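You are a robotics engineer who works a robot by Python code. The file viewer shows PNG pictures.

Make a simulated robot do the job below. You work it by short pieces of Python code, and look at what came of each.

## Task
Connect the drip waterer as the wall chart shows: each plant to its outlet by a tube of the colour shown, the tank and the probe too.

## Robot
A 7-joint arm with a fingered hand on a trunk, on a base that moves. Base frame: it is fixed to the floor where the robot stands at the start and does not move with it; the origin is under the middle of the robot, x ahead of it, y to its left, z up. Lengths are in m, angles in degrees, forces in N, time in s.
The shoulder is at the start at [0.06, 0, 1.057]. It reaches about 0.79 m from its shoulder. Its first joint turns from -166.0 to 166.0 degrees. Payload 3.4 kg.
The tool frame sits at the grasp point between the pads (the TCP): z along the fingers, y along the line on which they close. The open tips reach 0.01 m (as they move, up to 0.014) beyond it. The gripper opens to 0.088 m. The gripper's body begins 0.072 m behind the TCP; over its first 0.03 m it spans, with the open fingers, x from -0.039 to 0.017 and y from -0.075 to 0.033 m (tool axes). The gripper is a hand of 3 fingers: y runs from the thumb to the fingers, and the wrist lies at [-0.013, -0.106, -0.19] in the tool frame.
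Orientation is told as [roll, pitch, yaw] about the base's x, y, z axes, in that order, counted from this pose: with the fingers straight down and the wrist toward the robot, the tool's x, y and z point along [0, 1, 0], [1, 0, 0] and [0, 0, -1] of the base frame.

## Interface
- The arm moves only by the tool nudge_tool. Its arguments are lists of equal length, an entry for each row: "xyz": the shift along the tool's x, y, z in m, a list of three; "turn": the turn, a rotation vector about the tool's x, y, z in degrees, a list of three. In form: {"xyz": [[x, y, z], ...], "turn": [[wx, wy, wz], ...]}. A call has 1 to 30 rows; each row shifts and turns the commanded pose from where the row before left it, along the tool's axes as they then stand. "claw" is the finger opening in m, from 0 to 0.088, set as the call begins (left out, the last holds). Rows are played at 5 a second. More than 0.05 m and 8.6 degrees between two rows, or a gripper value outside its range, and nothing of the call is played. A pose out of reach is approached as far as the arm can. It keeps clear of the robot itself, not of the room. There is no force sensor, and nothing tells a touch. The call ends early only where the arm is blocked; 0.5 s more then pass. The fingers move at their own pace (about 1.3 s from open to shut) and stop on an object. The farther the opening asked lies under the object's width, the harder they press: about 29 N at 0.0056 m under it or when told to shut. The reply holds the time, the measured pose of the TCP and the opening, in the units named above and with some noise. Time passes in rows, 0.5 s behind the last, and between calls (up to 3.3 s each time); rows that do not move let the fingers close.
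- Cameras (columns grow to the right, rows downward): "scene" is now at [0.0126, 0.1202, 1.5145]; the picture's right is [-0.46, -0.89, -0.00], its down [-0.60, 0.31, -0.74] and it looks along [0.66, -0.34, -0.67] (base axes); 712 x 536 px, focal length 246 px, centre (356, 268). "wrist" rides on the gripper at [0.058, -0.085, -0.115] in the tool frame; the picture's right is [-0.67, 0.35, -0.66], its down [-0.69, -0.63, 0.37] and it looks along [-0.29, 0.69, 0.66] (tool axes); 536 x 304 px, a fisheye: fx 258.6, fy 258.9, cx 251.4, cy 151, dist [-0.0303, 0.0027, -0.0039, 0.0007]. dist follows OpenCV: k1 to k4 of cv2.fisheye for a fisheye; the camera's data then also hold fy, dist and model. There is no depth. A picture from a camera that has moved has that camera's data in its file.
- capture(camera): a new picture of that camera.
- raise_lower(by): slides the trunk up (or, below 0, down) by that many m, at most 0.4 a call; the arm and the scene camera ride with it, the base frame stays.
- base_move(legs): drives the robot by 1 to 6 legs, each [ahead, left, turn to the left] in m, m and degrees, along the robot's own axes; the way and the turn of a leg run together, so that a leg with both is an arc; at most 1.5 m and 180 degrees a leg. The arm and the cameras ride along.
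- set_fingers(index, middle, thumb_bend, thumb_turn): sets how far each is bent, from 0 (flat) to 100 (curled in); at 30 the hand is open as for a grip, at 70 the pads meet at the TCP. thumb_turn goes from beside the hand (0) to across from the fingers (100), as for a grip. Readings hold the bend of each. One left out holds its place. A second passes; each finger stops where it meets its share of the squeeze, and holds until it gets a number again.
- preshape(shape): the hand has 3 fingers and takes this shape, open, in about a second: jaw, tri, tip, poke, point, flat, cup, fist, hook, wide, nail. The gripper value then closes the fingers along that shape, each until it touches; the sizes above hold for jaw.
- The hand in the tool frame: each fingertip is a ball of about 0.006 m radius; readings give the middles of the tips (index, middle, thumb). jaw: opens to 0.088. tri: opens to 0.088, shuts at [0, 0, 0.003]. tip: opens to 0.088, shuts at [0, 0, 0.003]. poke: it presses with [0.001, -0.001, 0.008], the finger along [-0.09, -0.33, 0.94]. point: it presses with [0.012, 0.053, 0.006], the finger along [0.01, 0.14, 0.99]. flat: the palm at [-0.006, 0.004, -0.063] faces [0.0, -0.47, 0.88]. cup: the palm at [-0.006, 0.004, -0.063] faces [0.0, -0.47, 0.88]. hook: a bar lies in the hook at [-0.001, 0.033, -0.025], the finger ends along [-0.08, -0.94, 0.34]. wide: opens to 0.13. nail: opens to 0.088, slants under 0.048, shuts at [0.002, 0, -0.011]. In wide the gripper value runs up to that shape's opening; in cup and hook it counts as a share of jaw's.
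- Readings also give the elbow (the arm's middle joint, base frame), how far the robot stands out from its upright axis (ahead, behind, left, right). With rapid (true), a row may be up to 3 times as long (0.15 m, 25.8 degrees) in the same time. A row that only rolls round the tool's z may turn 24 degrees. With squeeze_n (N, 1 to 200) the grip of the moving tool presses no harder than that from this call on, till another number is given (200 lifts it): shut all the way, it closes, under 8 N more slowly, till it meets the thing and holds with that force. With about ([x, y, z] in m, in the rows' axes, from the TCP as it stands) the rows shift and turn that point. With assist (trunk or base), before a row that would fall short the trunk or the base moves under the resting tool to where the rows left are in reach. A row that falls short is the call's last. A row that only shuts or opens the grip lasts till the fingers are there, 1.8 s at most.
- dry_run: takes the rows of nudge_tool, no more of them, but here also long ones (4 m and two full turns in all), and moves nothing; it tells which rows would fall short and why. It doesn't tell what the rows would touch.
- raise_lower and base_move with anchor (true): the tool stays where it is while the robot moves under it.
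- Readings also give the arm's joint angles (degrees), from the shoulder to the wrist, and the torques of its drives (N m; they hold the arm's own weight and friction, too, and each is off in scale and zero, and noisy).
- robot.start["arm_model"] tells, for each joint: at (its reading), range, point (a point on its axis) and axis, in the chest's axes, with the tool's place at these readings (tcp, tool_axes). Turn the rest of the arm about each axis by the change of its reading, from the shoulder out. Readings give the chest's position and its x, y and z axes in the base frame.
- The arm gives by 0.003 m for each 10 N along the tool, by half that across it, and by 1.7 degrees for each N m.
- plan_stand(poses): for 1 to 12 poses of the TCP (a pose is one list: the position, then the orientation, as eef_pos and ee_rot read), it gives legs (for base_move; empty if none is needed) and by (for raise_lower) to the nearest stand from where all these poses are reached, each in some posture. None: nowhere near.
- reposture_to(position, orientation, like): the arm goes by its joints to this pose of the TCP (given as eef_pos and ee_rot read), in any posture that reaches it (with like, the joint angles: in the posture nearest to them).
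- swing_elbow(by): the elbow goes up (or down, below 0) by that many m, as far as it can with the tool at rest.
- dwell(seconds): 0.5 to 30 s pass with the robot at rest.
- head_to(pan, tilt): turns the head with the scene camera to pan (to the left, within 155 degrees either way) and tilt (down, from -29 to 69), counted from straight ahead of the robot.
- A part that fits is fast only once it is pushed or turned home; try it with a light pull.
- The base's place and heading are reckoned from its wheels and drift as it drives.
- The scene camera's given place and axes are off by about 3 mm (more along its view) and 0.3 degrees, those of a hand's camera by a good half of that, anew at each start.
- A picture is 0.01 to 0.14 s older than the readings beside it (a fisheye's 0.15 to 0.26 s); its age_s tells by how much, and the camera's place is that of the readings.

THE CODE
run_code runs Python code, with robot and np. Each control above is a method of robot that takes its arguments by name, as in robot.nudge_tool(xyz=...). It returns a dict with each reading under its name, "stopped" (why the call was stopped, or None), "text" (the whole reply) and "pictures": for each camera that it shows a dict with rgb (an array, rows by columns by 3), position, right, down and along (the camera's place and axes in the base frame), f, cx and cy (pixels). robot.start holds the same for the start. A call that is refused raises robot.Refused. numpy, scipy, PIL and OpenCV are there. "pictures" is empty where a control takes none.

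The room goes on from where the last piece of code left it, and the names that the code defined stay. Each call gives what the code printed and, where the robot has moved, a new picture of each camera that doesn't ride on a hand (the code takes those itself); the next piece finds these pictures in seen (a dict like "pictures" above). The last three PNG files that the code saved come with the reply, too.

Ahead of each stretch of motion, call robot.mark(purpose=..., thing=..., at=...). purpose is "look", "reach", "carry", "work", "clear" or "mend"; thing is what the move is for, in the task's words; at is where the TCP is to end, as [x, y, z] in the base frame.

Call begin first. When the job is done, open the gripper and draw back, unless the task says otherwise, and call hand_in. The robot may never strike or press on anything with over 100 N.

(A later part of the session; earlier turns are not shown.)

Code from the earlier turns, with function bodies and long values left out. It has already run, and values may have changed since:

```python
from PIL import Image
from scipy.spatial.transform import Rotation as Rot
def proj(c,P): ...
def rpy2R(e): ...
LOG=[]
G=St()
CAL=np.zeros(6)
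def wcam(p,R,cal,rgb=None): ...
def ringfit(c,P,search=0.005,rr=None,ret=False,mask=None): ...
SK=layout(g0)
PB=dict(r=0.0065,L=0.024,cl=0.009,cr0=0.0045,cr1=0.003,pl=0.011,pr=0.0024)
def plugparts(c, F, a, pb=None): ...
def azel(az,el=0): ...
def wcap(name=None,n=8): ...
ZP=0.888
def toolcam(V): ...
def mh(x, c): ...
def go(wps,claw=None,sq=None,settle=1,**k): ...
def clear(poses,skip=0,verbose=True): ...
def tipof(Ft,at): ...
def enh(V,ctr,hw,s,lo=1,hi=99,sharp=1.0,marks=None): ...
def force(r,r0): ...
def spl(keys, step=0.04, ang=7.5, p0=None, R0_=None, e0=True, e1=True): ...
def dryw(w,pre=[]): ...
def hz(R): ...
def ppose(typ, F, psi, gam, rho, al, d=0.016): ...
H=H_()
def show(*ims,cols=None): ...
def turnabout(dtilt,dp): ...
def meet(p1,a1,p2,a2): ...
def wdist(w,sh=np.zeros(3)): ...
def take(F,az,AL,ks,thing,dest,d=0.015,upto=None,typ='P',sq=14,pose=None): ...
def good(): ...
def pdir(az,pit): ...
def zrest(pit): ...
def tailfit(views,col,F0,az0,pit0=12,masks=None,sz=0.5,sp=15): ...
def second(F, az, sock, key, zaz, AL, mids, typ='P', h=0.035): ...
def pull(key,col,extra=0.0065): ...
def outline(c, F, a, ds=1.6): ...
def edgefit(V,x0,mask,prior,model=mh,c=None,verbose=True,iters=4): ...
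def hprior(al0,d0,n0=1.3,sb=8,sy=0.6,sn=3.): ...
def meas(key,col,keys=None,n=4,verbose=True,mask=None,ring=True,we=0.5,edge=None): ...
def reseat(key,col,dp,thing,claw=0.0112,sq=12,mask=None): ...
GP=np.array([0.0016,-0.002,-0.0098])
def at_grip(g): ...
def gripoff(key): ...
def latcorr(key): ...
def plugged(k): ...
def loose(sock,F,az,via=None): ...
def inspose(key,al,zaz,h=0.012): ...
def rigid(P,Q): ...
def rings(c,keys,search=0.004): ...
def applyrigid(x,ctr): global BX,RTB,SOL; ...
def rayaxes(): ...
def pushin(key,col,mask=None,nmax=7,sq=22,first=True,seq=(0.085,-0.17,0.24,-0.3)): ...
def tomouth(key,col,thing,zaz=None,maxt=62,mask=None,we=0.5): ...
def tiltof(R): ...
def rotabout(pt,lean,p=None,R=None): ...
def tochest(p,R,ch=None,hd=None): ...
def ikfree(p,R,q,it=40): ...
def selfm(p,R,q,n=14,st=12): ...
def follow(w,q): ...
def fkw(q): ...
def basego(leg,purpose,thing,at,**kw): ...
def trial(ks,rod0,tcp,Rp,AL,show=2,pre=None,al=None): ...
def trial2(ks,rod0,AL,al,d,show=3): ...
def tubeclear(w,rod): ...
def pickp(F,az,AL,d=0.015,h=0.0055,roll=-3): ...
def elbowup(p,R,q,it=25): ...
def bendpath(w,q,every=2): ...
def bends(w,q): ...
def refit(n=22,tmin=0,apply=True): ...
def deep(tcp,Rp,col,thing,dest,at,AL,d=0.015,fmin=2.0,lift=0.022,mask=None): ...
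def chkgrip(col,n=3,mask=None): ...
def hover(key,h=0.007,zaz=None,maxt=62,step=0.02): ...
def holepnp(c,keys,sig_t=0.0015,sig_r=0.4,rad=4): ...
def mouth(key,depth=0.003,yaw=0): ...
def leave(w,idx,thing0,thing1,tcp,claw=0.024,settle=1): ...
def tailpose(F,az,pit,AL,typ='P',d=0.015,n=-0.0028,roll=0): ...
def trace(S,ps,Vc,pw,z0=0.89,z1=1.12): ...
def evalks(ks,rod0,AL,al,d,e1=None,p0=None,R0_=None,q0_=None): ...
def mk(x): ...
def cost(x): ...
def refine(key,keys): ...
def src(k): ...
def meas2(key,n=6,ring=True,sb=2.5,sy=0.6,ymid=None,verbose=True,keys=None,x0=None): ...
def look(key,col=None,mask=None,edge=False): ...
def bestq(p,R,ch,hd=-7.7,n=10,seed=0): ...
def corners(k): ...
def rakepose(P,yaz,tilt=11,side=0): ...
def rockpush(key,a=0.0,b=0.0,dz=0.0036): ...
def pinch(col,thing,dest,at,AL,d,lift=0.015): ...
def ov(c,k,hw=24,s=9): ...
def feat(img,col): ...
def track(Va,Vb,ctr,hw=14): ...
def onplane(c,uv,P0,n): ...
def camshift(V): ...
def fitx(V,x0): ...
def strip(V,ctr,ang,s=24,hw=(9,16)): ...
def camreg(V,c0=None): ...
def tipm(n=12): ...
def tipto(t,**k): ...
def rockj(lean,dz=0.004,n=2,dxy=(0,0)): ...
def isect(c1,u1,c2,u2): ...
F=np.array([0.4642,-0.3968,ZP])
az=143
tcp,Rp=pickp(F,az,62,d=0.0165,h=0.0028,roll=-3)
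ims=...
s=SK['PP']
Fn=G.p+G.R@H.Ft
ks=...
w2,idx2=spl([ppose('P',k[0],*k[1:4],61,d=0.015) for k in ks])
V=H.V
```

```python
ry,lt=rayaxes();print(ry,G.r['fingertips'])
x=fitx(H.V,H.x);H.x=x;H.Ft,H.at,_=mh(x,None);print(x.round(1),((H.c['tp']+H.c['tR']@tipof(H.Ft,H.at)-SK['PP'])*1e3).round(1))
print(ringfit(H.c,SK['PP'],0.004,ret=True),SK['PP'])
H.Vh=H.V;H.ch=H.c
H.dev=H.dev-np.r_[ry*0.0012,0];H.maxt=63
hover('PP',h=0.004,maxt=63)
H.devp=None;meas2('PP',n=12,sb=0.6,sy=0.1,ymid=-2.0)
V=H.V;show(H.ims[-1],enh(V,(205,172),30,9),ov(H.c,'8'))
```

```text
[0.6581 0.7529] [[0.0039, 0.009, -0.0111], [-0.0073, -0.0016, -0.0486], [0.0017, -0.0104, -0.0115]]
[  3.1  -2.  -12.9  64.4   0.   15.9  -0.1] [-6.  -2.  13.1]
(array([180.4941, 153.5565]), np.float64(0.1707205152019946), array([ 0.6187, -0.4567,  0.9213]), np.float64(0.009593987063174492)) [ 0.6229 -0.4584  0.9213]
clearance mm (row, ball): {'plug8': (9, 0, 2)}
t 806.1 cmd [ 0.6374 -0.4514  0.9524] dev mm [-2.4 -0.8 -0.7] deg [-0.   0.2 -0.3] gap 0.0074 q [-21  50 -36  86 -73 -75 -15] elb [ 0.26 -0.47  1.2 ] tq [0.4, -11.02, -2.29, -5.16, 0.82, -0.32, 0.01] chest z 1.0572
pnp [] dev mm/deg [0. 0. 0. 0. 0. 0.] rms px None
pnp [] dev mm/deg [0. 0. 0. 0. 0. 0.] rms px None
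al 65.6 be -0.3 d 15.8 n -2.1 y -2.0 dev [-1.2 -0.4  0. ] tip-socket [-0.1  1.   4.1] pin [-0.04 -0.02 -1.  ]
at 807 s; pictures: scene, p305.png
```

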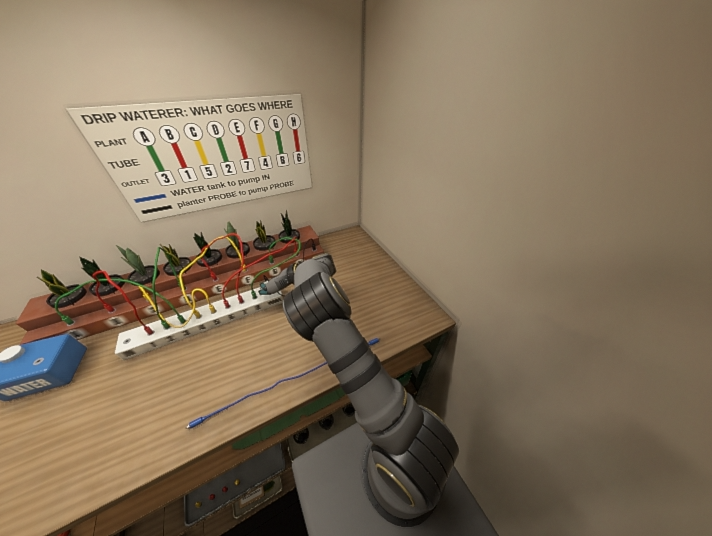

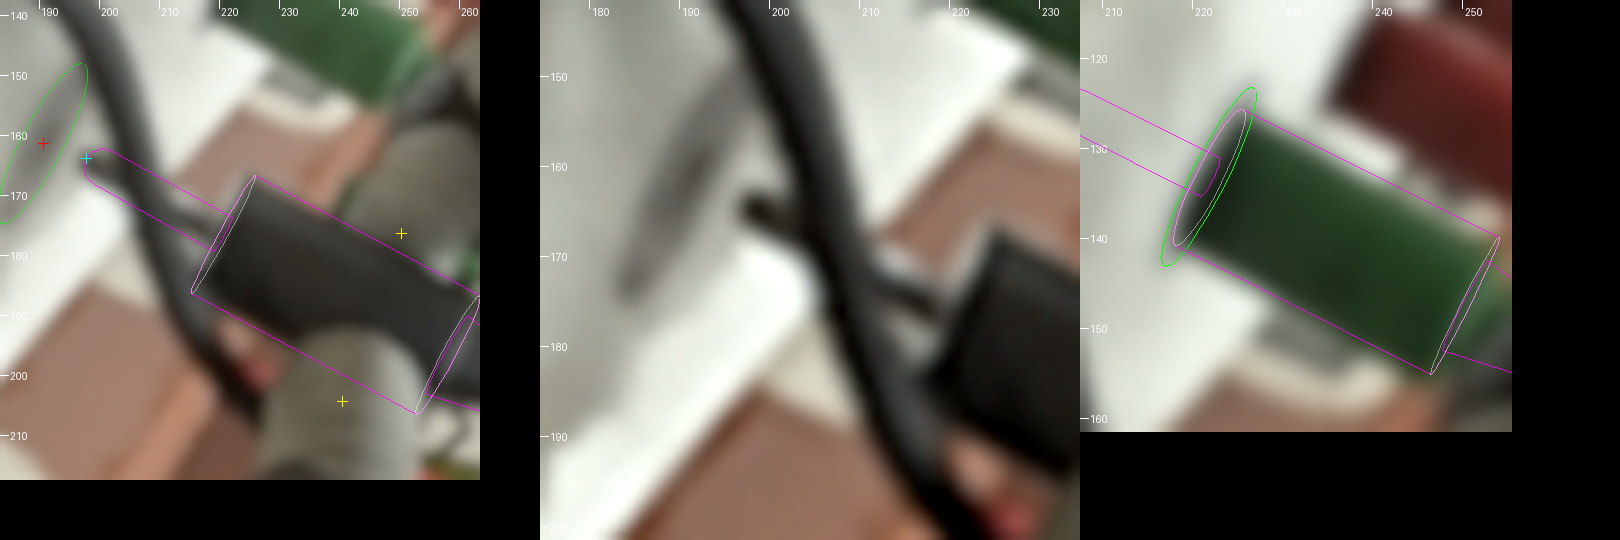

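```python
V=wcap(None,16);I=V['rgb'].astype(float).mean(-1)**1.0
from scipy.ndimage import map_coordinates
def width(p,ang,L=9):
    n=np.array([np.cos(np.radians(ang)),np.sin(np.radians(ang))]);t=np.arange(-L,L+.01,0.1);pr_=np.mean([map_coordinates(I,[p[1]+t*n[1]+k*n[0],p[0]+t*n[0]-k*n[1]],order=3) for k in(-1,0,1)],0)
    k=pr_.argmin();g=np.gradient(pr_);a=g[:k].argmin();b_=k+g[k:].argmax();return round(t[b_]-t[a],2),round((t[a]+t[b_])/2,1),int(pr_[0]),int(pr_.min()),int(pr_[-1])
for p,a in [((196,142),-35),((201,151),-25),((204,160),-18),((209,178),-20),((212,186),-25),((217,195),-32),((222,202),-35)]:print(p,width(p,a,7))
show(enh(V,(205,165),60,8,sharp=0.5));show(Image.fromarray((255*(V['rgb']/255.)**0.8).astype(np.uint8)).resize((1072,608),Image.BICUBIC))
```

```text
(196, 142) (np.float64(7.8), np.float64(2.2), 143, 27, 145)
(201, 151) (np.float64(7.9), np.float64(1.8), 95, 19, 164)
(204, 160) (np.float64(7.1), np.float64(1.7), 127, 22, 201)
(209, 178) (np.float64(3.5), np.float64(-0.3), 186, 21, 47)
(212, 186) (np.float64(3.2), np.float64(-0.2), 115, 23, 25)
(217, 195) (np.float64(6.4), np.float64(1.1), 98, 14, 68)
(222, 202) (np.float64(6.4), np.float64(0.8), 111, 5, 66)
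at 811 s; pictures: p306.png, p307.png
```

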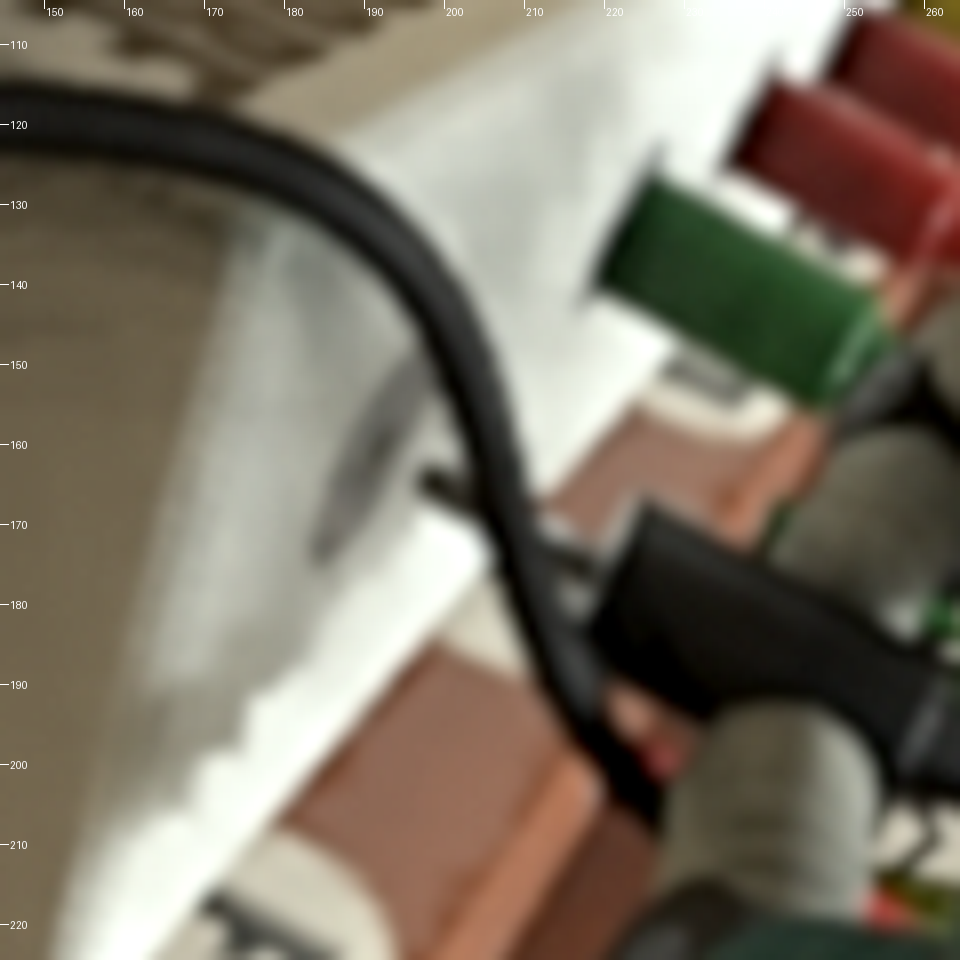

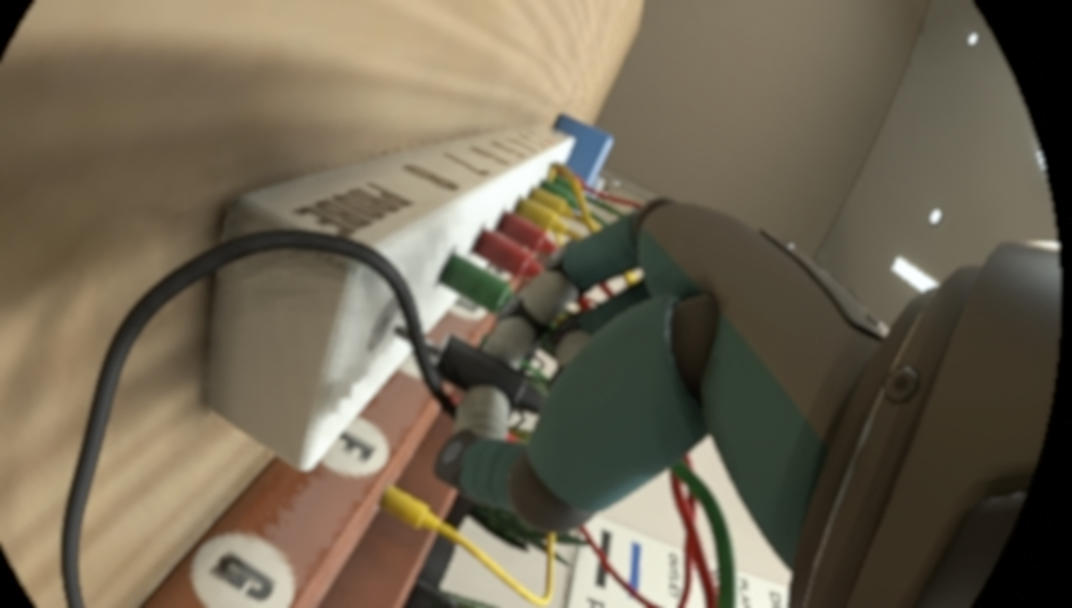

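```python
robot.mark(purpose='work',thing='probe jack into the pump PROBE socket',at=(G.p-[0,0,0.018]).tolist())
H.r0=G.r;d=np.r_[ry*0.0016-lt*0.0008,0]
go([(G.p+d+[0,0,-0.002],None,0.005),(G.p+d+[0,0,-0.0075],None,0.003)],settle=1,quiet=True)
def lookj(key,hw=30):
    H.F=force(G.r,H.r0)[0];V=wcap(None,8);x=fitx(V,H.x);H.x=x;H.Ft,H.at,_=mh(x,None);H.V=V;H.pin=G.R@H.at
    e=(np.array(G.r['eef_pos'])+G.R@tipof(H.Ft,H.at)-SK[key])*1e3
    print('t',G.r['clock'],'F',H.F.round(1),'x',x.round(1),'gap',G.r['finger_gap'],'pin ry,lt',np.round([H.pin[:2]@ry,H.pin[:2]@lt],2),'tip',np.round([e[:2]@ry,e[:2]@lt,e[2]],1),'dev',((np.array(G.r['eef_pos'])-G.p)*1e3).round(1))
    show(enh(V,proj(V,V['tp']+V['tR']@(H.Ft+H.at*0.002)),hw,330//hw))
lookj('PP')
```

```text
t 811.5 F [0.7 0.6 1.9] x [  3.   -2.  -12.8  65.7  -0.2  16.   -0.1] gap 0.0074 pin ry,lt [-0.04  0.02] tip [ 1.6  0.8 -3. ] dev [-2.4 -0.5  0.5]
at 811 s; pictures: scene, p308.png
```

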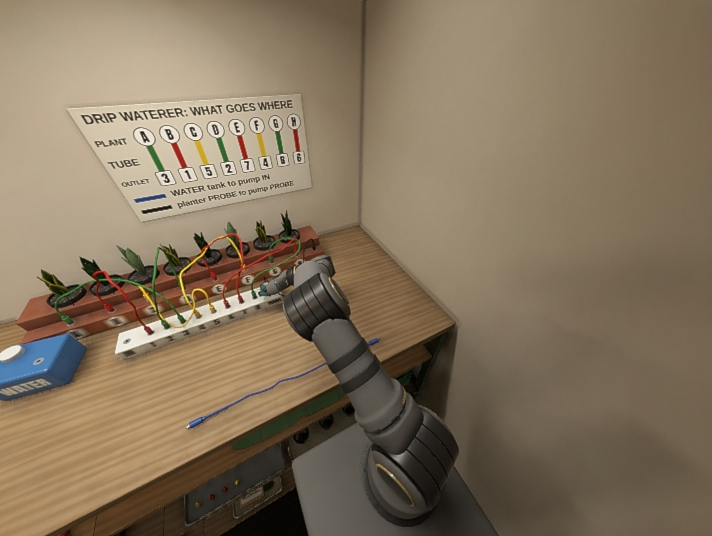

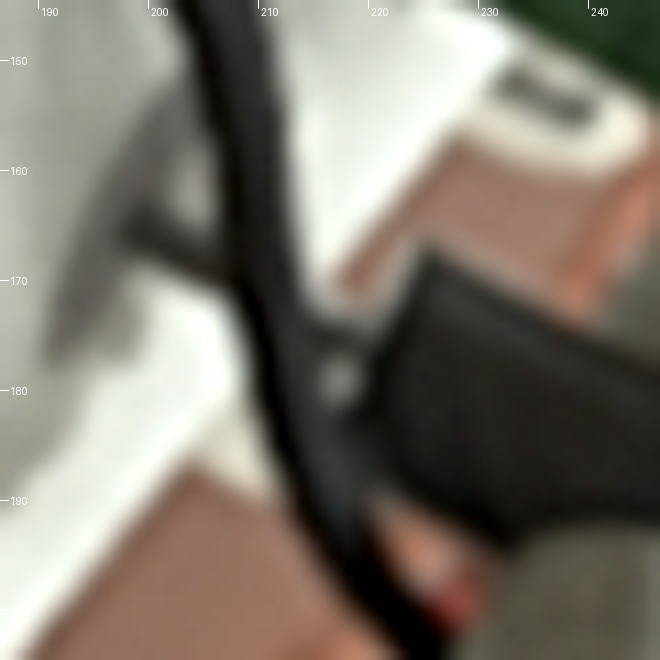

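```python
go([(G.p+[0,0,-0.003],None,0.002)],settle=1,quiet=True);lookj('PP')
```

```text
t 812.3 F [3.3 1.7 4.4] x [  3.   -2.  -12.7  65.7   0.5  14.2  -0.2] gap 0.0071 pin ry,lt [-0.03  0.03] tip [ 1.2  0.4 -3.2] dev [-2.4 -1.4  1.6]
at 812 s; pictures: scene, p309.png
```

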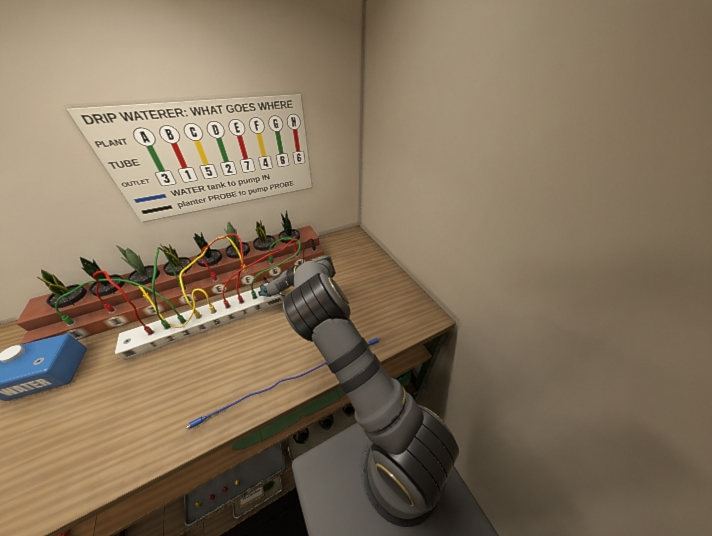

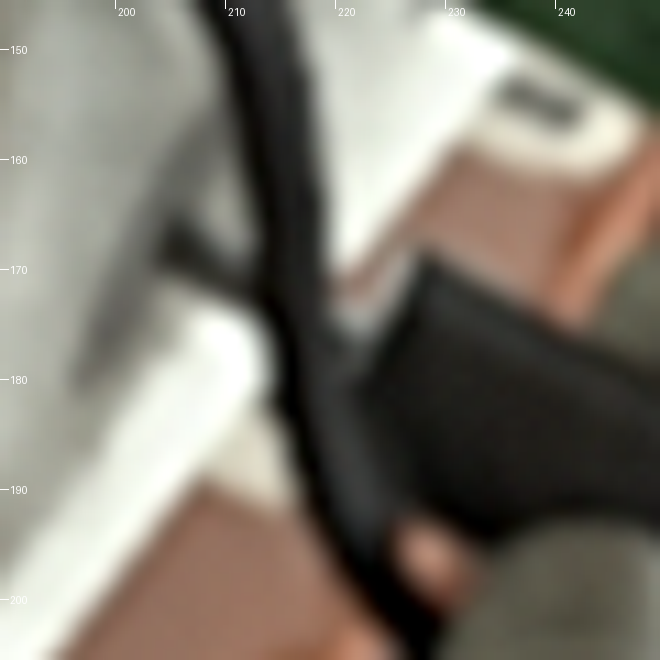

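```python
H.maxt=65
rockj(ry*0.04-lt*0.02,0.004,2);lookj('PP')
```

```text
t 813.3 F [4.2 2.4 7.7] x [  3.3  -2.  -13.1  61.1  -0.   13.6  -0.1] gap 0.0067 pin ry,lt [ 0.06 -0.03] tip [ 2.9  1.3 -5.3] dev [-3.8  0.3  3.2]
at 813 s; pictures: scene, p310.png
```

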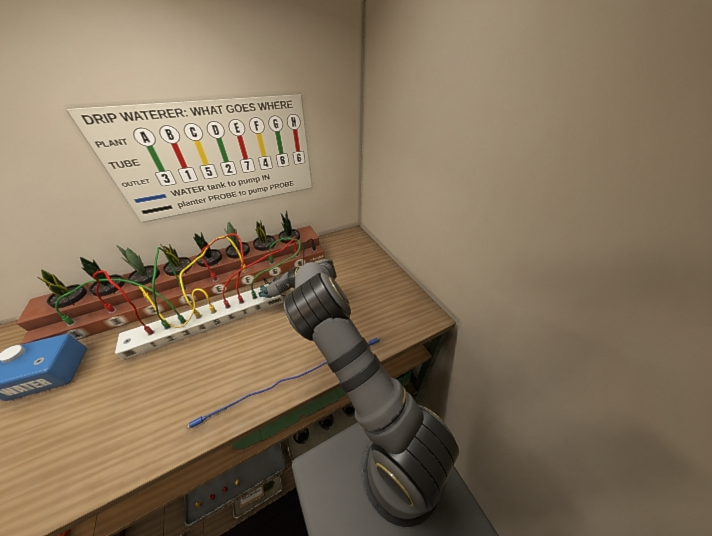

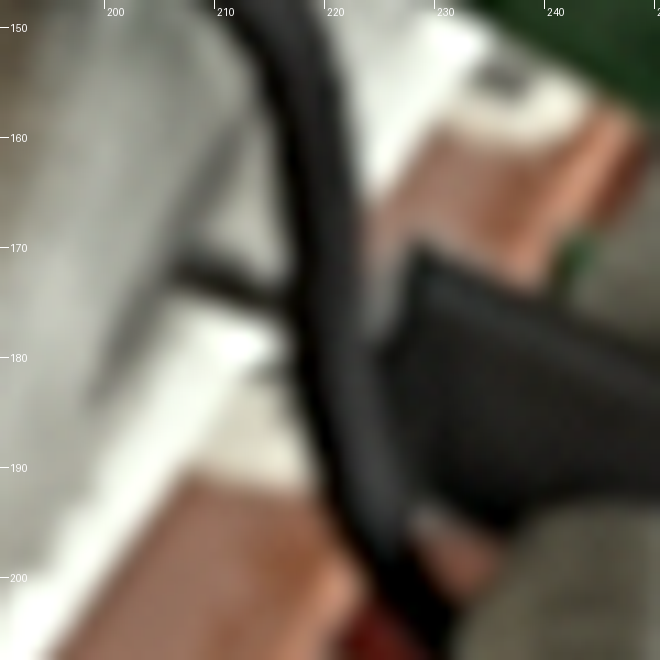

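```python
b=hz(G.R)
rockj(-ry*0.08+lt*0.06,0.0035,2,dxy=b[:2]*0.001);lookj('PP')
```

```text
t 814.4 F [ 4.   2.4 12. ] x [  3.1  -2.  -12.9  63.9   0.1  12.7   0. ] gap 0.0073 pin ry,lt [-0.06  0.06] tip [ 2.4  0.3 -4.3] dev [-2.7 -0.6  6.3]
at 814 s; pictures: scene, p311.png
```

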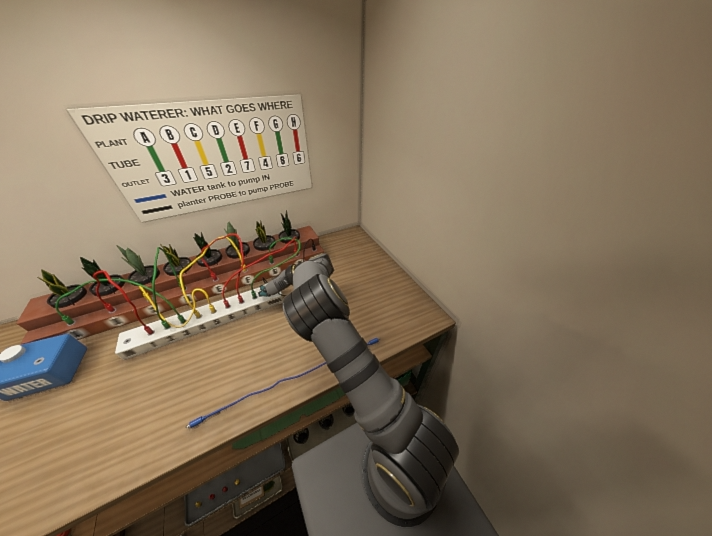

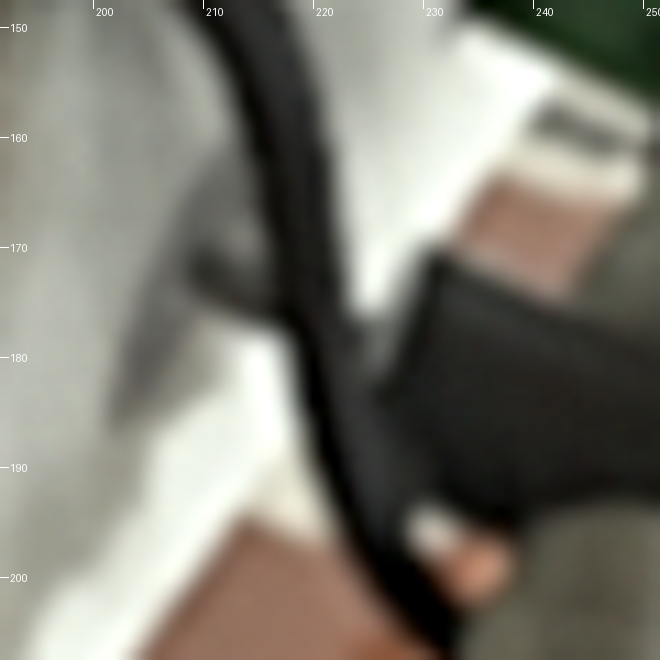

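```python
go([(G.p,None)],claw=0.0,sq=26,settle=0,quiet=True)
rockj(ry*0.06+lt*0.03,0.002,2,dxy=G.R[:2,1]*0.0006);lookj('PP')
```

```text
t 815.7 F [ 6.   3.3 11.9] x [  3.2  -2.  -12.9  62.    0.3  11.8   0. ] gap 0.0067 pin ry,lt [0.03 0.07] tip [ 3.9  0.9 -6.7] dev [-3.  -0.3  5.2]
at 816 s; pictures: scene, p312.png
```

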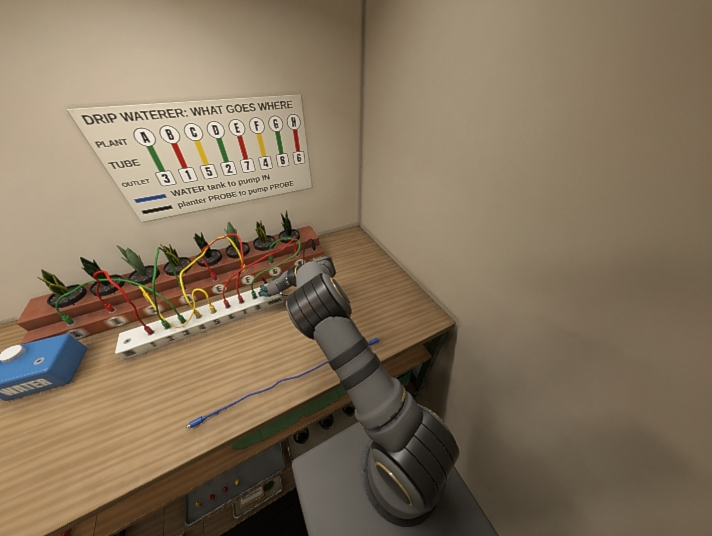

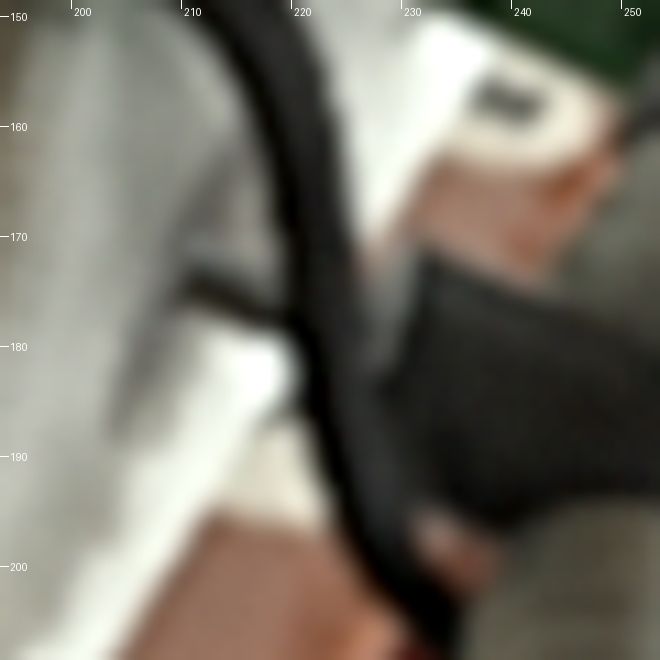

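```python
V=wcap(None,16);show(enh(V,(238,182),42,10,lo=1,hi=80))
c=wcam(np.array(G.r['eef_pos']),rpy2R(G.r['ee_rot']),CAL,V['rgb']);a_=proj(c,SK['PP']);b_=proj(c,SK['PP']+[0,0,0.03]);print(a_,b_,np.degrees(np.arctan2(*(b_-a_)[::-1])),tiltof(G.R),G.r['fingertips'])
for al in (50,54,58,62,66):
    Ft,at,_=mh(np.array([3.2,-2,-12.9,al,0,12,0]),None);tc=toolcam(V);bb=plugparts(tc,Ft,at,PB)
    u=proj(tc,Ft);v=proj(tc,Ft-at*0.02);print(al,np.degrees(np.arctan2(*(v-u)[::-1])).round(1),u.round(1),proj(tc,Ft+at*0.011).round(1))
```

```text
[213.6088 174.6002] [265.685  196.5571] 22.86169484076667 61.18822618018231 [[0.003, 0.009, -0.0111], [-0.0073, -0.0016, -0.0486], [-0.0019, -0.0092, -0.0128]]
50 19.3 [226.  183.3] [208.3 176.8]
54 21.7 [226.1 182.3] [208.2 175. ]
58 24.0 [226.2 181.4] [208.3 173.2]
62 26.3 [226.5 180.6] [208.7 171.5]
66 28.7 [226.8 179.7] [209.2 169.8]
at 816 s; pictures: p313.png
```

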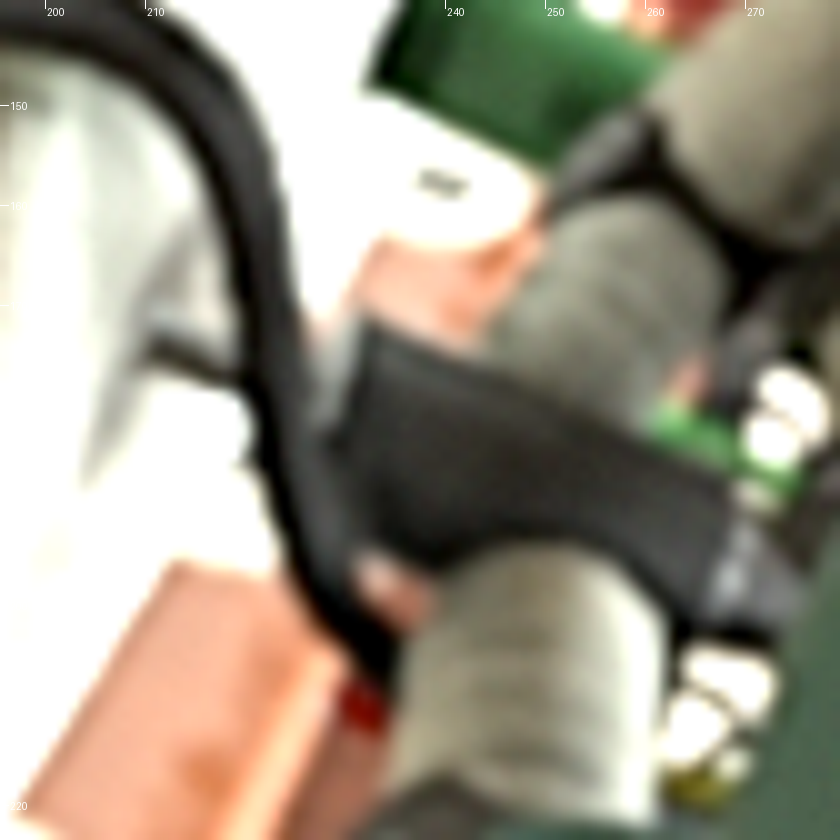

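```python
H.maxt=68
rockj(ry*0.08-lt*0.01,0.001,2,dxy=-ry*0.0008);lookj('PP');print(G.r['fingertips'],tiltof(G.R));clear([(G.p,G.R)])
```

```text
t 816.5 F [ 7.4  4.4 11.9] x [  3.   -2.  -12.7  65.4  -0.   12.4   0.1] gap 0.0065 pin ry,lt [0.06 0.09] tip [ 2.9  2.2 -7.4] dev [-3.2  0.5  6.1]
[[0.003, 0.009, -0.0111], [-0.0073, -0.0016, -0.0486], [-0.0024, -0.008, -0.0138]] 65.37455397621774
clearance mm (row, ball): {'table': (13, 0, 16), 'pump': (2, 0, 3), 'plug8': (10, 0, 2)}
at 817 s; pictures: scene, p314.png
```

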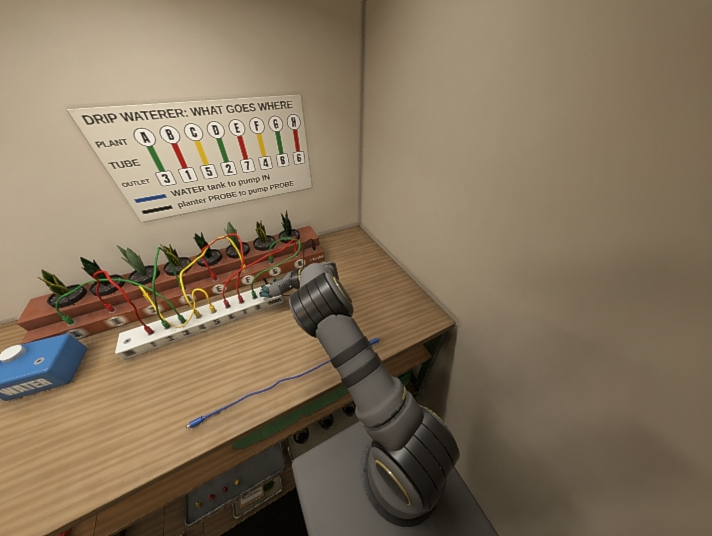

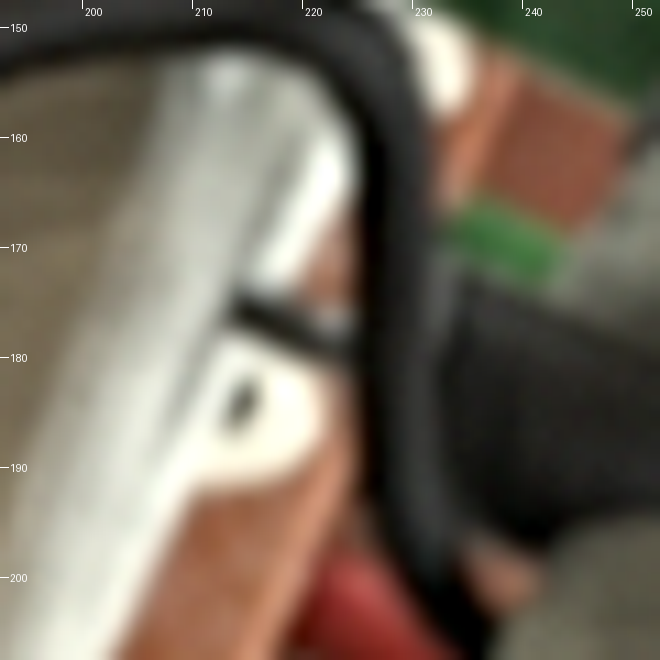

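```python
rockj(-ry*0.07-lt*0.02,0.0008,2,dxy=azel(35)[:2]*0.0026);lookj('PP');print(G.r['fingertips'],tiltof(G.R))
```

```text
t 817.8 F [ 1.7 -0.5 12.6] x [  2.8  -2.  -12.6  70.   -0.1  12.6   0.1] gap 0.0072 pin ry,lt [-0.08  0.11] tip [ 0.8  2.2 -8.9] dev [-4.7 -1.8  5.3]
[[0.003, 0.009, -0.0111], [-0.0073, -0.0016, -0.0486], [-0.0024, -0.008, -0.0138]] 62.60218890406702
at 818 s; pictures: scene, p315.png
```

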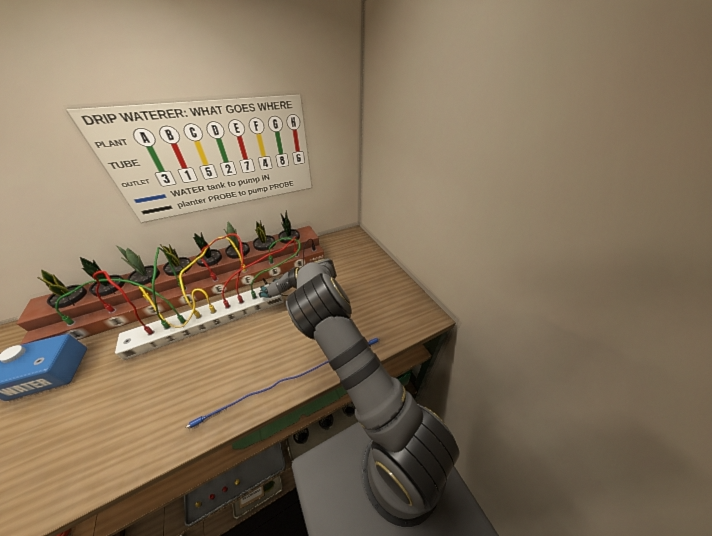

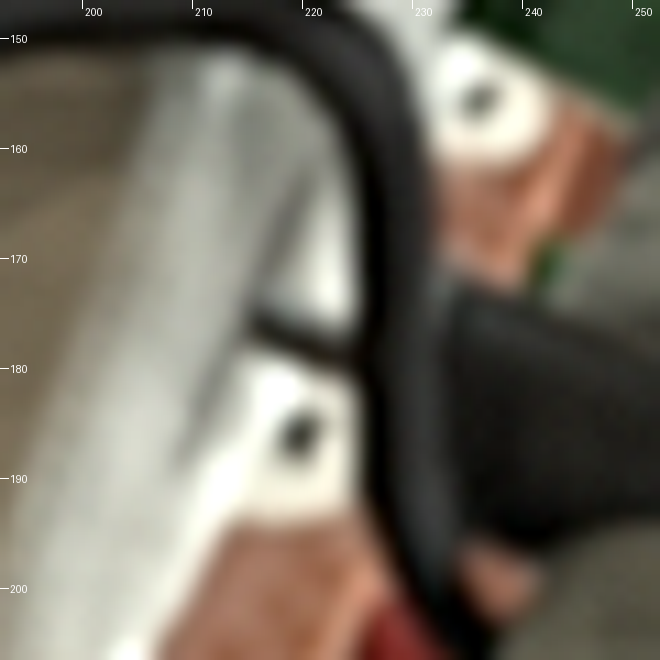

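```python
rockj(-ry*0.04-lt*0.05,0.002,2,dxy=azel(104)[:2]*0.0008);lookj('PP');print(G.r['fingertips'],tiltof(G.R),G.r['bend'])
```

```text
t 818.6 F [ 2.6 -3.6 16.6] x [  3.   -2.  -13.1  68.8   0.1  12.6   0.1] gap 0.008 pin ry,lt [-0.1   0.05] tip [ 0.1  1.5 -9.8] dev [-4.4 -3.1  6.3]
[[0.0034, 0.0079, -0.0108], [-0.0073, -0.0016, -0.0486], [-0.002, -0.0096, -0.0141]] 62.312402686397526 [74.0, 100.0, 50.0, 100.0]
at 819 s; pictures: scene, p316.png
```

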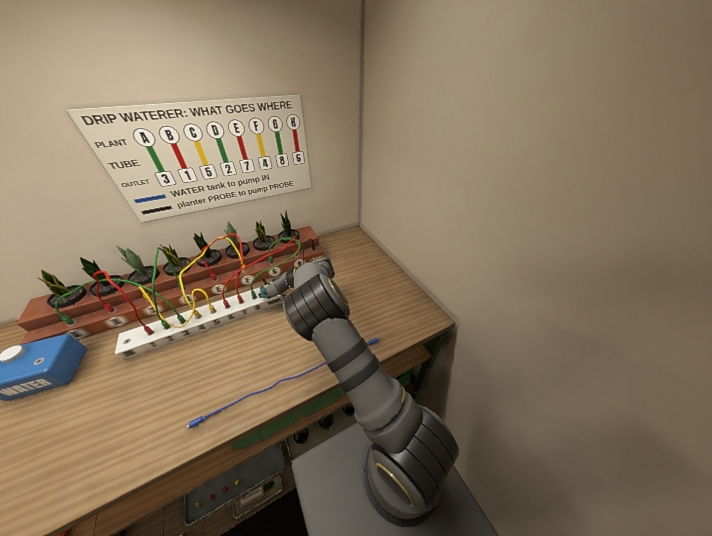

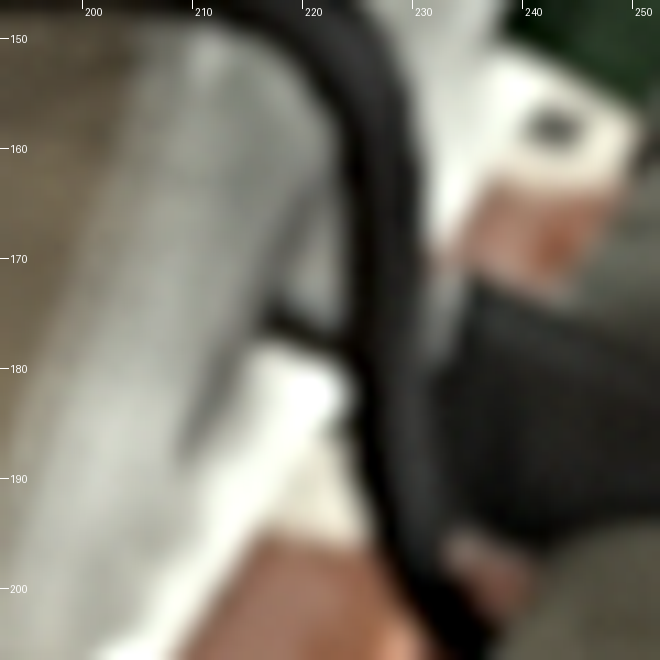

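```python
for r,p,R in LOG[-46:]:
    t=np.array(r['fingertips'])*1e3;print(r['clock'],'dz %.1f'%((r['eef_pos'][2]-p[2])*1e3),'idx',t[0].round(1),'thumb',t[2].round(1),'gap',r['finger_gap'],r['bend'])
```

```text
756.3 dz -0.3 idx [  3.    8.5 -10.9] thumb [  2.3 -11.5 -10.6] gap 0.0068 [74.0, 100.0, 50.0, 100.0]
758.2 dz -0.2 idx [  3.3   8.2 -10.1] thumb [  2.3 -11.5 -10.6] gap 0.0068 [74.0, 100.0, 50.0, 100.0]
759.7 dz 1.8 idx [  2.4   7.9 -11.7] thumb [  1.3 -10.3 -12.1] gap 0.0071 [75.0, 100.0, 50.0, 100.0]
760.4 dz 5.3 idx [  3.5   7.2 -11. ] thumb [  1.3 -10.3 -12.1] gap 0.0071 [75.0, 100.0, 50.0, 100.0]
761.3 dz 1.0 idx [  3.5   7.2 -11. ] thumb [  2.3 -10.2 -12. ] gap 0.0071 [75.0, 100.0, 50.0, 100.0]
762.2 dz -0.6 idx [  2.2   8.2 -11. ] thumb [  2.8 -12.6 -10.7] gap 0.0072 [74.0, 100.0, 50.0, 100.0]
762.9 dz -2.1 idx [  2.2   8.2 -11. ] thumb [  2.8 -12.6 -10.7] gap 0.0074 [74.0, 100.0, 50.0, 100.0]
764.1 dz -0.6 idx [  2.2   8.2 -11. ] thumb [  3.2 -12.3 -10.7] gap 0.0076 [74.0, 100.0, 50.0, 100.0]
764.9 dz -1.1 idx [  2.2   8.2 -11. ] thumb [  3.2 -12.3 -10.7] gap 0.0076 [74.0, 100.0, 50.0, 100.0]
766.0 dz 0.3 idx [  2.2   8.2 -11. ] thumb [  2.2 -12.3 -10.9] gap 0.0076 [74.0, 100.0, 50.0, 100.0]
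767.3 dz 0.4 idx [  2.2   8.2 -11. ] thumb [  1.8 -11.6 -12.1] gap 0.0075 [75.0, 100.0, 50.0, 100.0]
768.7 dz 3.1 idx [  2.2   8.2 -11. ] thumb [  1.8 -11.6 -12.1] gap 0.0075 [75.0, 100.0, 50.0, 100.0]
769.8 dz 2.7 idx [  2.2   8.2 -11. ] thumb [  0.9 -11.  -11.8] gap 0.0079 [75.0, 100.0, 50.0, 100.0]
770.4 dz 0.0 idx [  2.2   8.2 -11. ] thumb [  2.3 -10.8 -11.5] gap 0.0075 [75.0, 100.0, 50.0, 100.0]
771.9 dz -1.3 idx [  3.1  10.7 -11.3] thumb [  2.  -14.6 -12.7] gap 0.0124 [73.0, 100.0, 50.0, 100.0]
772.9 dz -1.1 idx [  3.1  10.7 -11.3] thumb [  2.2 -12.7 -12. ] gap 0.0121 [73.0, 100.0, 50.0, 100.0]
773.8 dz -1.0 idx [  2.8   9.3 -10.6] thumb [  2.  -10.8 -11.3] gap 0.009 [74.0, 96.0, 50.0, 100.0]
774.9 dz 5.6 idx [  2.8   9.3 -10.6] thumb [ -0.1 -10.2 -12.6] gap 0.0076 [74.0, 100.0, 50.0, 100.0]
776.0 dz 5.8 idx [  2.8   9.3 -10.6] thumb [ -0.2  -9.2 -12.3] gap 0.0083 [74.0, 100.0, 50.0, 100.0]
776.9 dz 6.8 idx [  2.8   9.3 -10.6] thumb [ -0.2  -9.2 -12.3] gap 0.0083 [74.0, 100.0, 50.0, 100.0]
777.3 dz 6.6 idx [  2.8   9.3 -10.6] thumb [ -0.3  -8.8 -13.6] gap 0.0083 [74.0, 100.0, 50.0, 100.0]
778.3 dz 4.9 idx [  2.8   9.3 -10.6] thumb [ -0.3  -8.8 -13.6] gap 0.0078 [74.0, 100.0, 50.0, 100.0]
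779.4 dz 6.4 idx [  2.8   9.3 -10.6] thumb [ -0.3  -8.8 -13.6] gap 0.0072 [74.0, 100.0, 50.0, 100.0]
780.6 dz 8.5 idx [  2.8   9.3 -10.6] thumb [ -1.   -8.6 -13.6] gap 0.0072 [74.0, 100.0, 50.0, 100.0]
782.3 dz -2.1 idx [  3.5   3.5 -10.9] thumb [  0.9  -4.4 -13.4] gap 0.0002 [76.0, 100.0, 55.0, 100.0]
783.8 dz 0.6 idx [  2.9  15.3 -10.4] thumb [  1.4 -15.5 -12.1] gap 0.0186 [71.0, 92.0, 50.0, 100.0]
785.1 dz -0.3 idx [  2.1  13.6 -11.2] thumb [  1.4 -15.5 -12.1] gap 0.0171 [72.0, 91.0, 50.0, 100.0]
786.6 dz -1.1 idx [ 3.1  6.6 -9.4] thumb [  1.6 -13.  -12. ] gap 0.0064 [75.0, 96.0, 50.0, 100.0]
787.5 dz -6.6 idx [  4.3   6.5 -10.5] thumb [  2.4 -12.1 -12.2] gap 0.0051 [75.0, 100.0, 50.0, 100.0]
789.8 dz -0.8 idx [ 1.8 17.4 -9.2] thumb [  1.9 -18.8 -11.3] gap 0.0246 [70.0, 93.0, 50.0, 100.0]
792.9 dz -0.9 idx [ 1.8 17.4 -9.2] thumb [  1.9 -18.8 -11.3] gap 0.0246 [70.0, 93.0, 50.0, 100.0]
793.9 dz -1.8 idx [ 1.8 17.4 -9.2] thumb [  1.9 -18.8 -11.3] gap 0.0246 [70.0, 93.0, 50.0, 100.0]
794.8 dz 1.8 idx [  2.   18.2 -10.4] thumb [  1.9 -18.8 -11.3] gap 0.0253 [71.0, 93.0, 50.0, 100.0]
796.5 dz 0.1 idx [  2.9   9.  -11.5] thumb [  2.2 -12.  -11.9] gap 0.0123 [74.0, 95.0, 50.0, 100.0]
797.7 dz -1.9 idx [  1.8   9.6 -10.5] thumb [  2.2 -12.  -11.9] gap 0.0089 [74.0, 99.0, 50.0, 100.0]
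801.4 dz -0.8 idx [  3.9   9.  -11.1] thumb [  1.7 -10.4 -11.5] gap 0.0074 [74.0, 100.0, 50.0, 100.0]
806.1 dz -0.7 idx [  3.9   9.  -11.1] thumb [  1.7 -10.4 -11.5] gap 0.0074 [74.0, 100.0, 50.0, 100.0]
811.5 dz 0.5 idx [  3.9   9.  -11.1] thumb [  1.7 -10.4 -11.5] gap 0.0074 [74.0, 100.0, 50.0, 100.0]
812.3 dz 1.6 idx [  3.2   8.1 -10.2] thumb [  1.6 -10.3 -12.5] gap 0.0071 [74.0, 100.0, 50.0, 100.0]
813.3 dz 3.2 idx [  3.    9.  -11.1] thumb [ -0.2  -9.8 -12.7] gap 0.0067 [74.0, 100.0, 50.0, 100.0]
814.4 dz 6.3 idx [  3.    9.  -11.1] thumb [ -0.9 -10.5 -13.1] gap 0.0073 [74.0, 100.0, 50.0, 100.0]
814.8 dz 6.0 idx [  3.    9.  -11.1] thumb [ -0.9 -10.5 -13.1] gap 0.0072 [74.0, 100.0, 50.0, 100.0]
815.7 dz 5.2 idx [  3.    9.  -11.1] thumb [ -1.9  -9.2 -12.8] gap 0.0067 [74.0, 100.0, 50.0, 100.0]
816.5 dz 6.1 idx [  3.    9.  -11.1] thumb [ -2.4  -8.  -13.8] gap 0.0065 [74.0, 100.0, 50.0, 100.0]
817.8 dz 5.3 idx [  3.    9.  -11.1] thumb [ -2.4  -8.  -13.8] gap 0.0072 [74.0, 100.0, 50.0, 100.0]
818.6 dz 6.3 idx [  3.4   7.9 -10.8] thumb [ -2.   -9.6 -14.1] gap 0.008 [74.0, 100.0, 50.0, 100.0]
at 819 s; pictures: none, as the robot has not moved
```

```python
gp=G.p+G.R@GP;ax=np.cross([0,0,1.],hz(G.R));Q=Rot.from_rotvec(ax*np.radians(6)).as_matrix();R1=Q@G.R;print(tiltof(R1))
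p1=gp-R1@GP+[0,0,0.007]-azel(104)*0.0012
go([(G.p+[0,0,0.005]-azel(104)*0.001,None,0.005),(p1,R1,0.005)],settle=1,quiet=True,ang=3.2);lookj('PP',36);print(G.r['fingertips'],tiltof(G.R))
V=wcap(None,16);c=wcam(np.array(G.r['eef_pos']),rpy2R(G.r['ee_rot']),CAL,V['rgb']);a_=proj(c,SK['PP']);b_=proj(c,SK['PP']+[0,0,0.03]);print(a_,np.degrees(np.arctan2(*(b_-a_)[::-1])));show(enh(V,(238,182),42,10,lo=1,hi=88))
```

```text
56.31240268639753
t 820.0 F [-0.2 -0.8  3.9] x [  3.2  -2.  -14.   71.4  -0.1  12.8   0. ] gap 0.0079 pin ry,lt [-0.22  0.13] tip [-3.9  3.7 -5.9] dev [-4.4 -2.3  2. ]
[[0.0026, 0.0091, -0.0112], [-0.0073, -0.0016, -0.0486], [-0.001, -0.0096, -0.0141]] 56.31240268639753
[213.1308 174.5656] 24.05698491469465
at 820 s; pictures: scene, p317.png, p318.png
```

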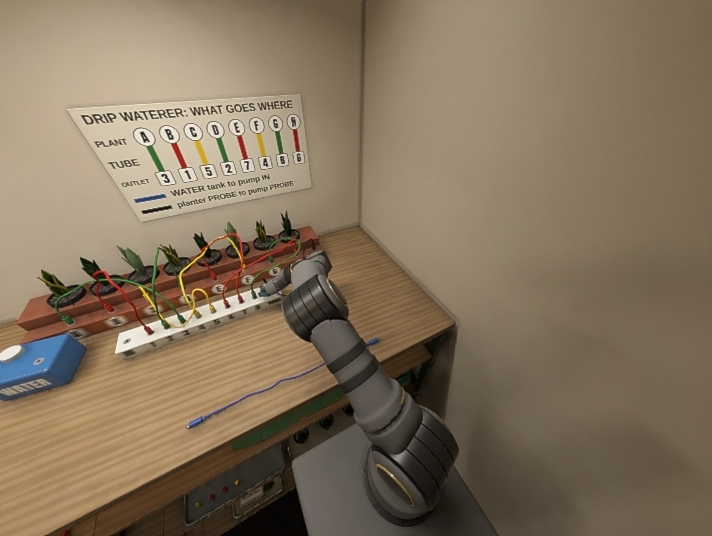

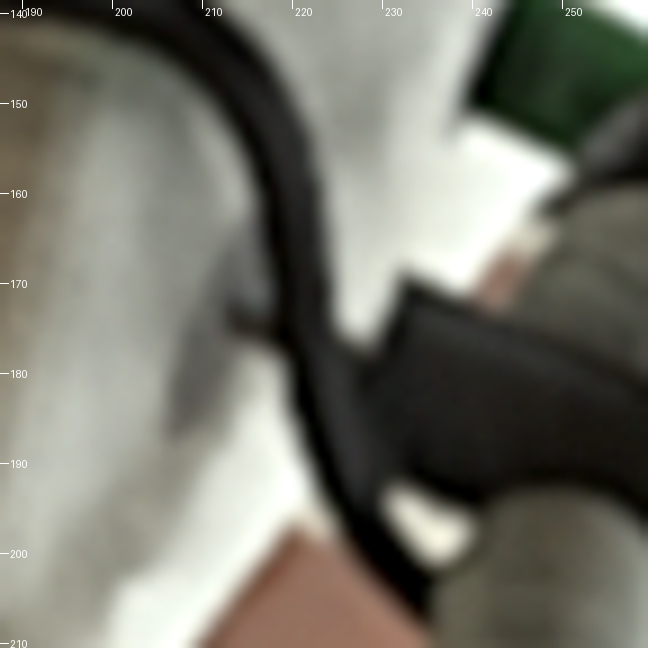

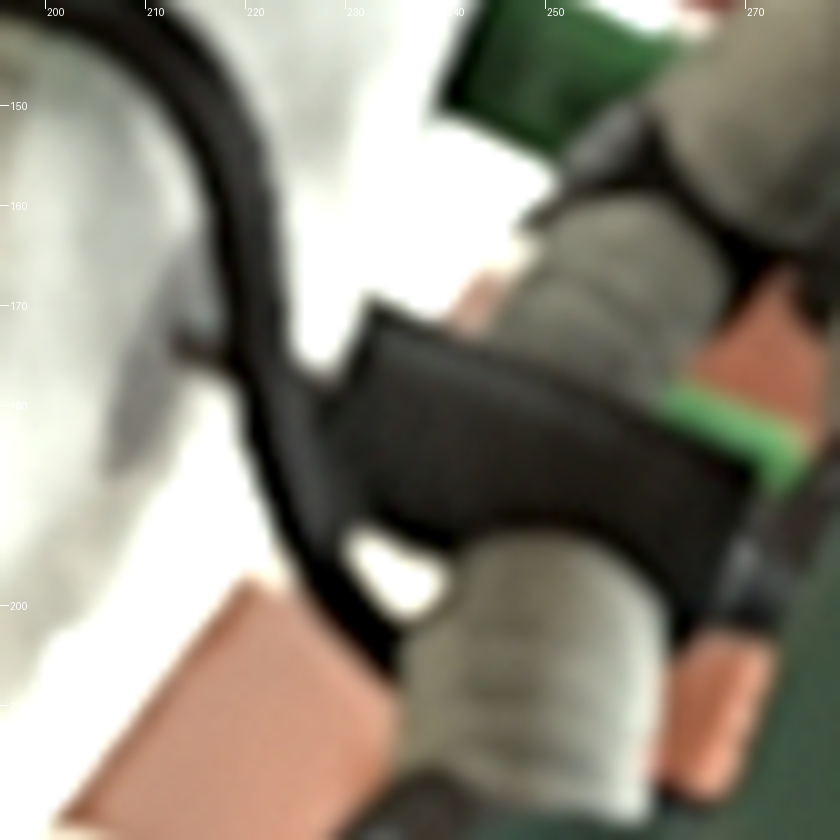

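```python
H.x=np.array([3.2,-2,-13,57,0,11.5,0]);H.Ft,H.at,_=mh(H.x,None)
def wiggle(leans,dzs,first=0.0):
    p,R=G.p.copy(),G.R.copy();w=[]
    if first:p=p-[0,0,first];w.append((p,R,0.0035))
    for l,dz in zip(leans,dzs):
        pt=p+R@(H.Ft+H.at*0.010);p1,R1=rotabout(pt,np.array(l),p,R);p1=p1+[0,0,(p+R@GP)[2]-(p1+R1@GP)[2]-dz];p,R=p1,R1;w.append((p,R,0.003))
    go(w,settle=1,quiet=True,ang=3.2)
def lookk(key,hw=36):
    H.F=force(G.r,H.r0)[0];V=wcap(None,8);H.V=V;c=wcam(np.array(G.r['eef_pos']),rpy2R(G.r['ee_rot']),CAL,V['rgb']);a_=proj(c,SK[key]);b_=proj(c,SK[key]+[0,0,0.03])
    print('t',G.r['clock'],'F',H.F.round(1),'gap',G.r['finger_gap'],'thumb',G.r['fingertips'][2],'tilt %.0f'%tiltof(G.R),'vert %.1f'%np.degrees(np.arctan2(*(b_-a_)[::-1])),'dev',((np.array(G.r['eef_pos'])-G.p)*1e3).round(1));show(enh(V,(238,182),42,9,lo=1,hi=93))
wiggle([ry*0.06,-ry*0.06],[0.0015,0.0015],first=0.005);lookk('PP')
```

```text
t 821.9 F [ 7.2  0.  14.4] gap 0.0066 thumb [-0.0014, -0.0087, -0.0135] tilt 56 vert 23.4 dev [-2.5 -2.5  5.2]
at 822 s; pictures: scene, p319.png
```

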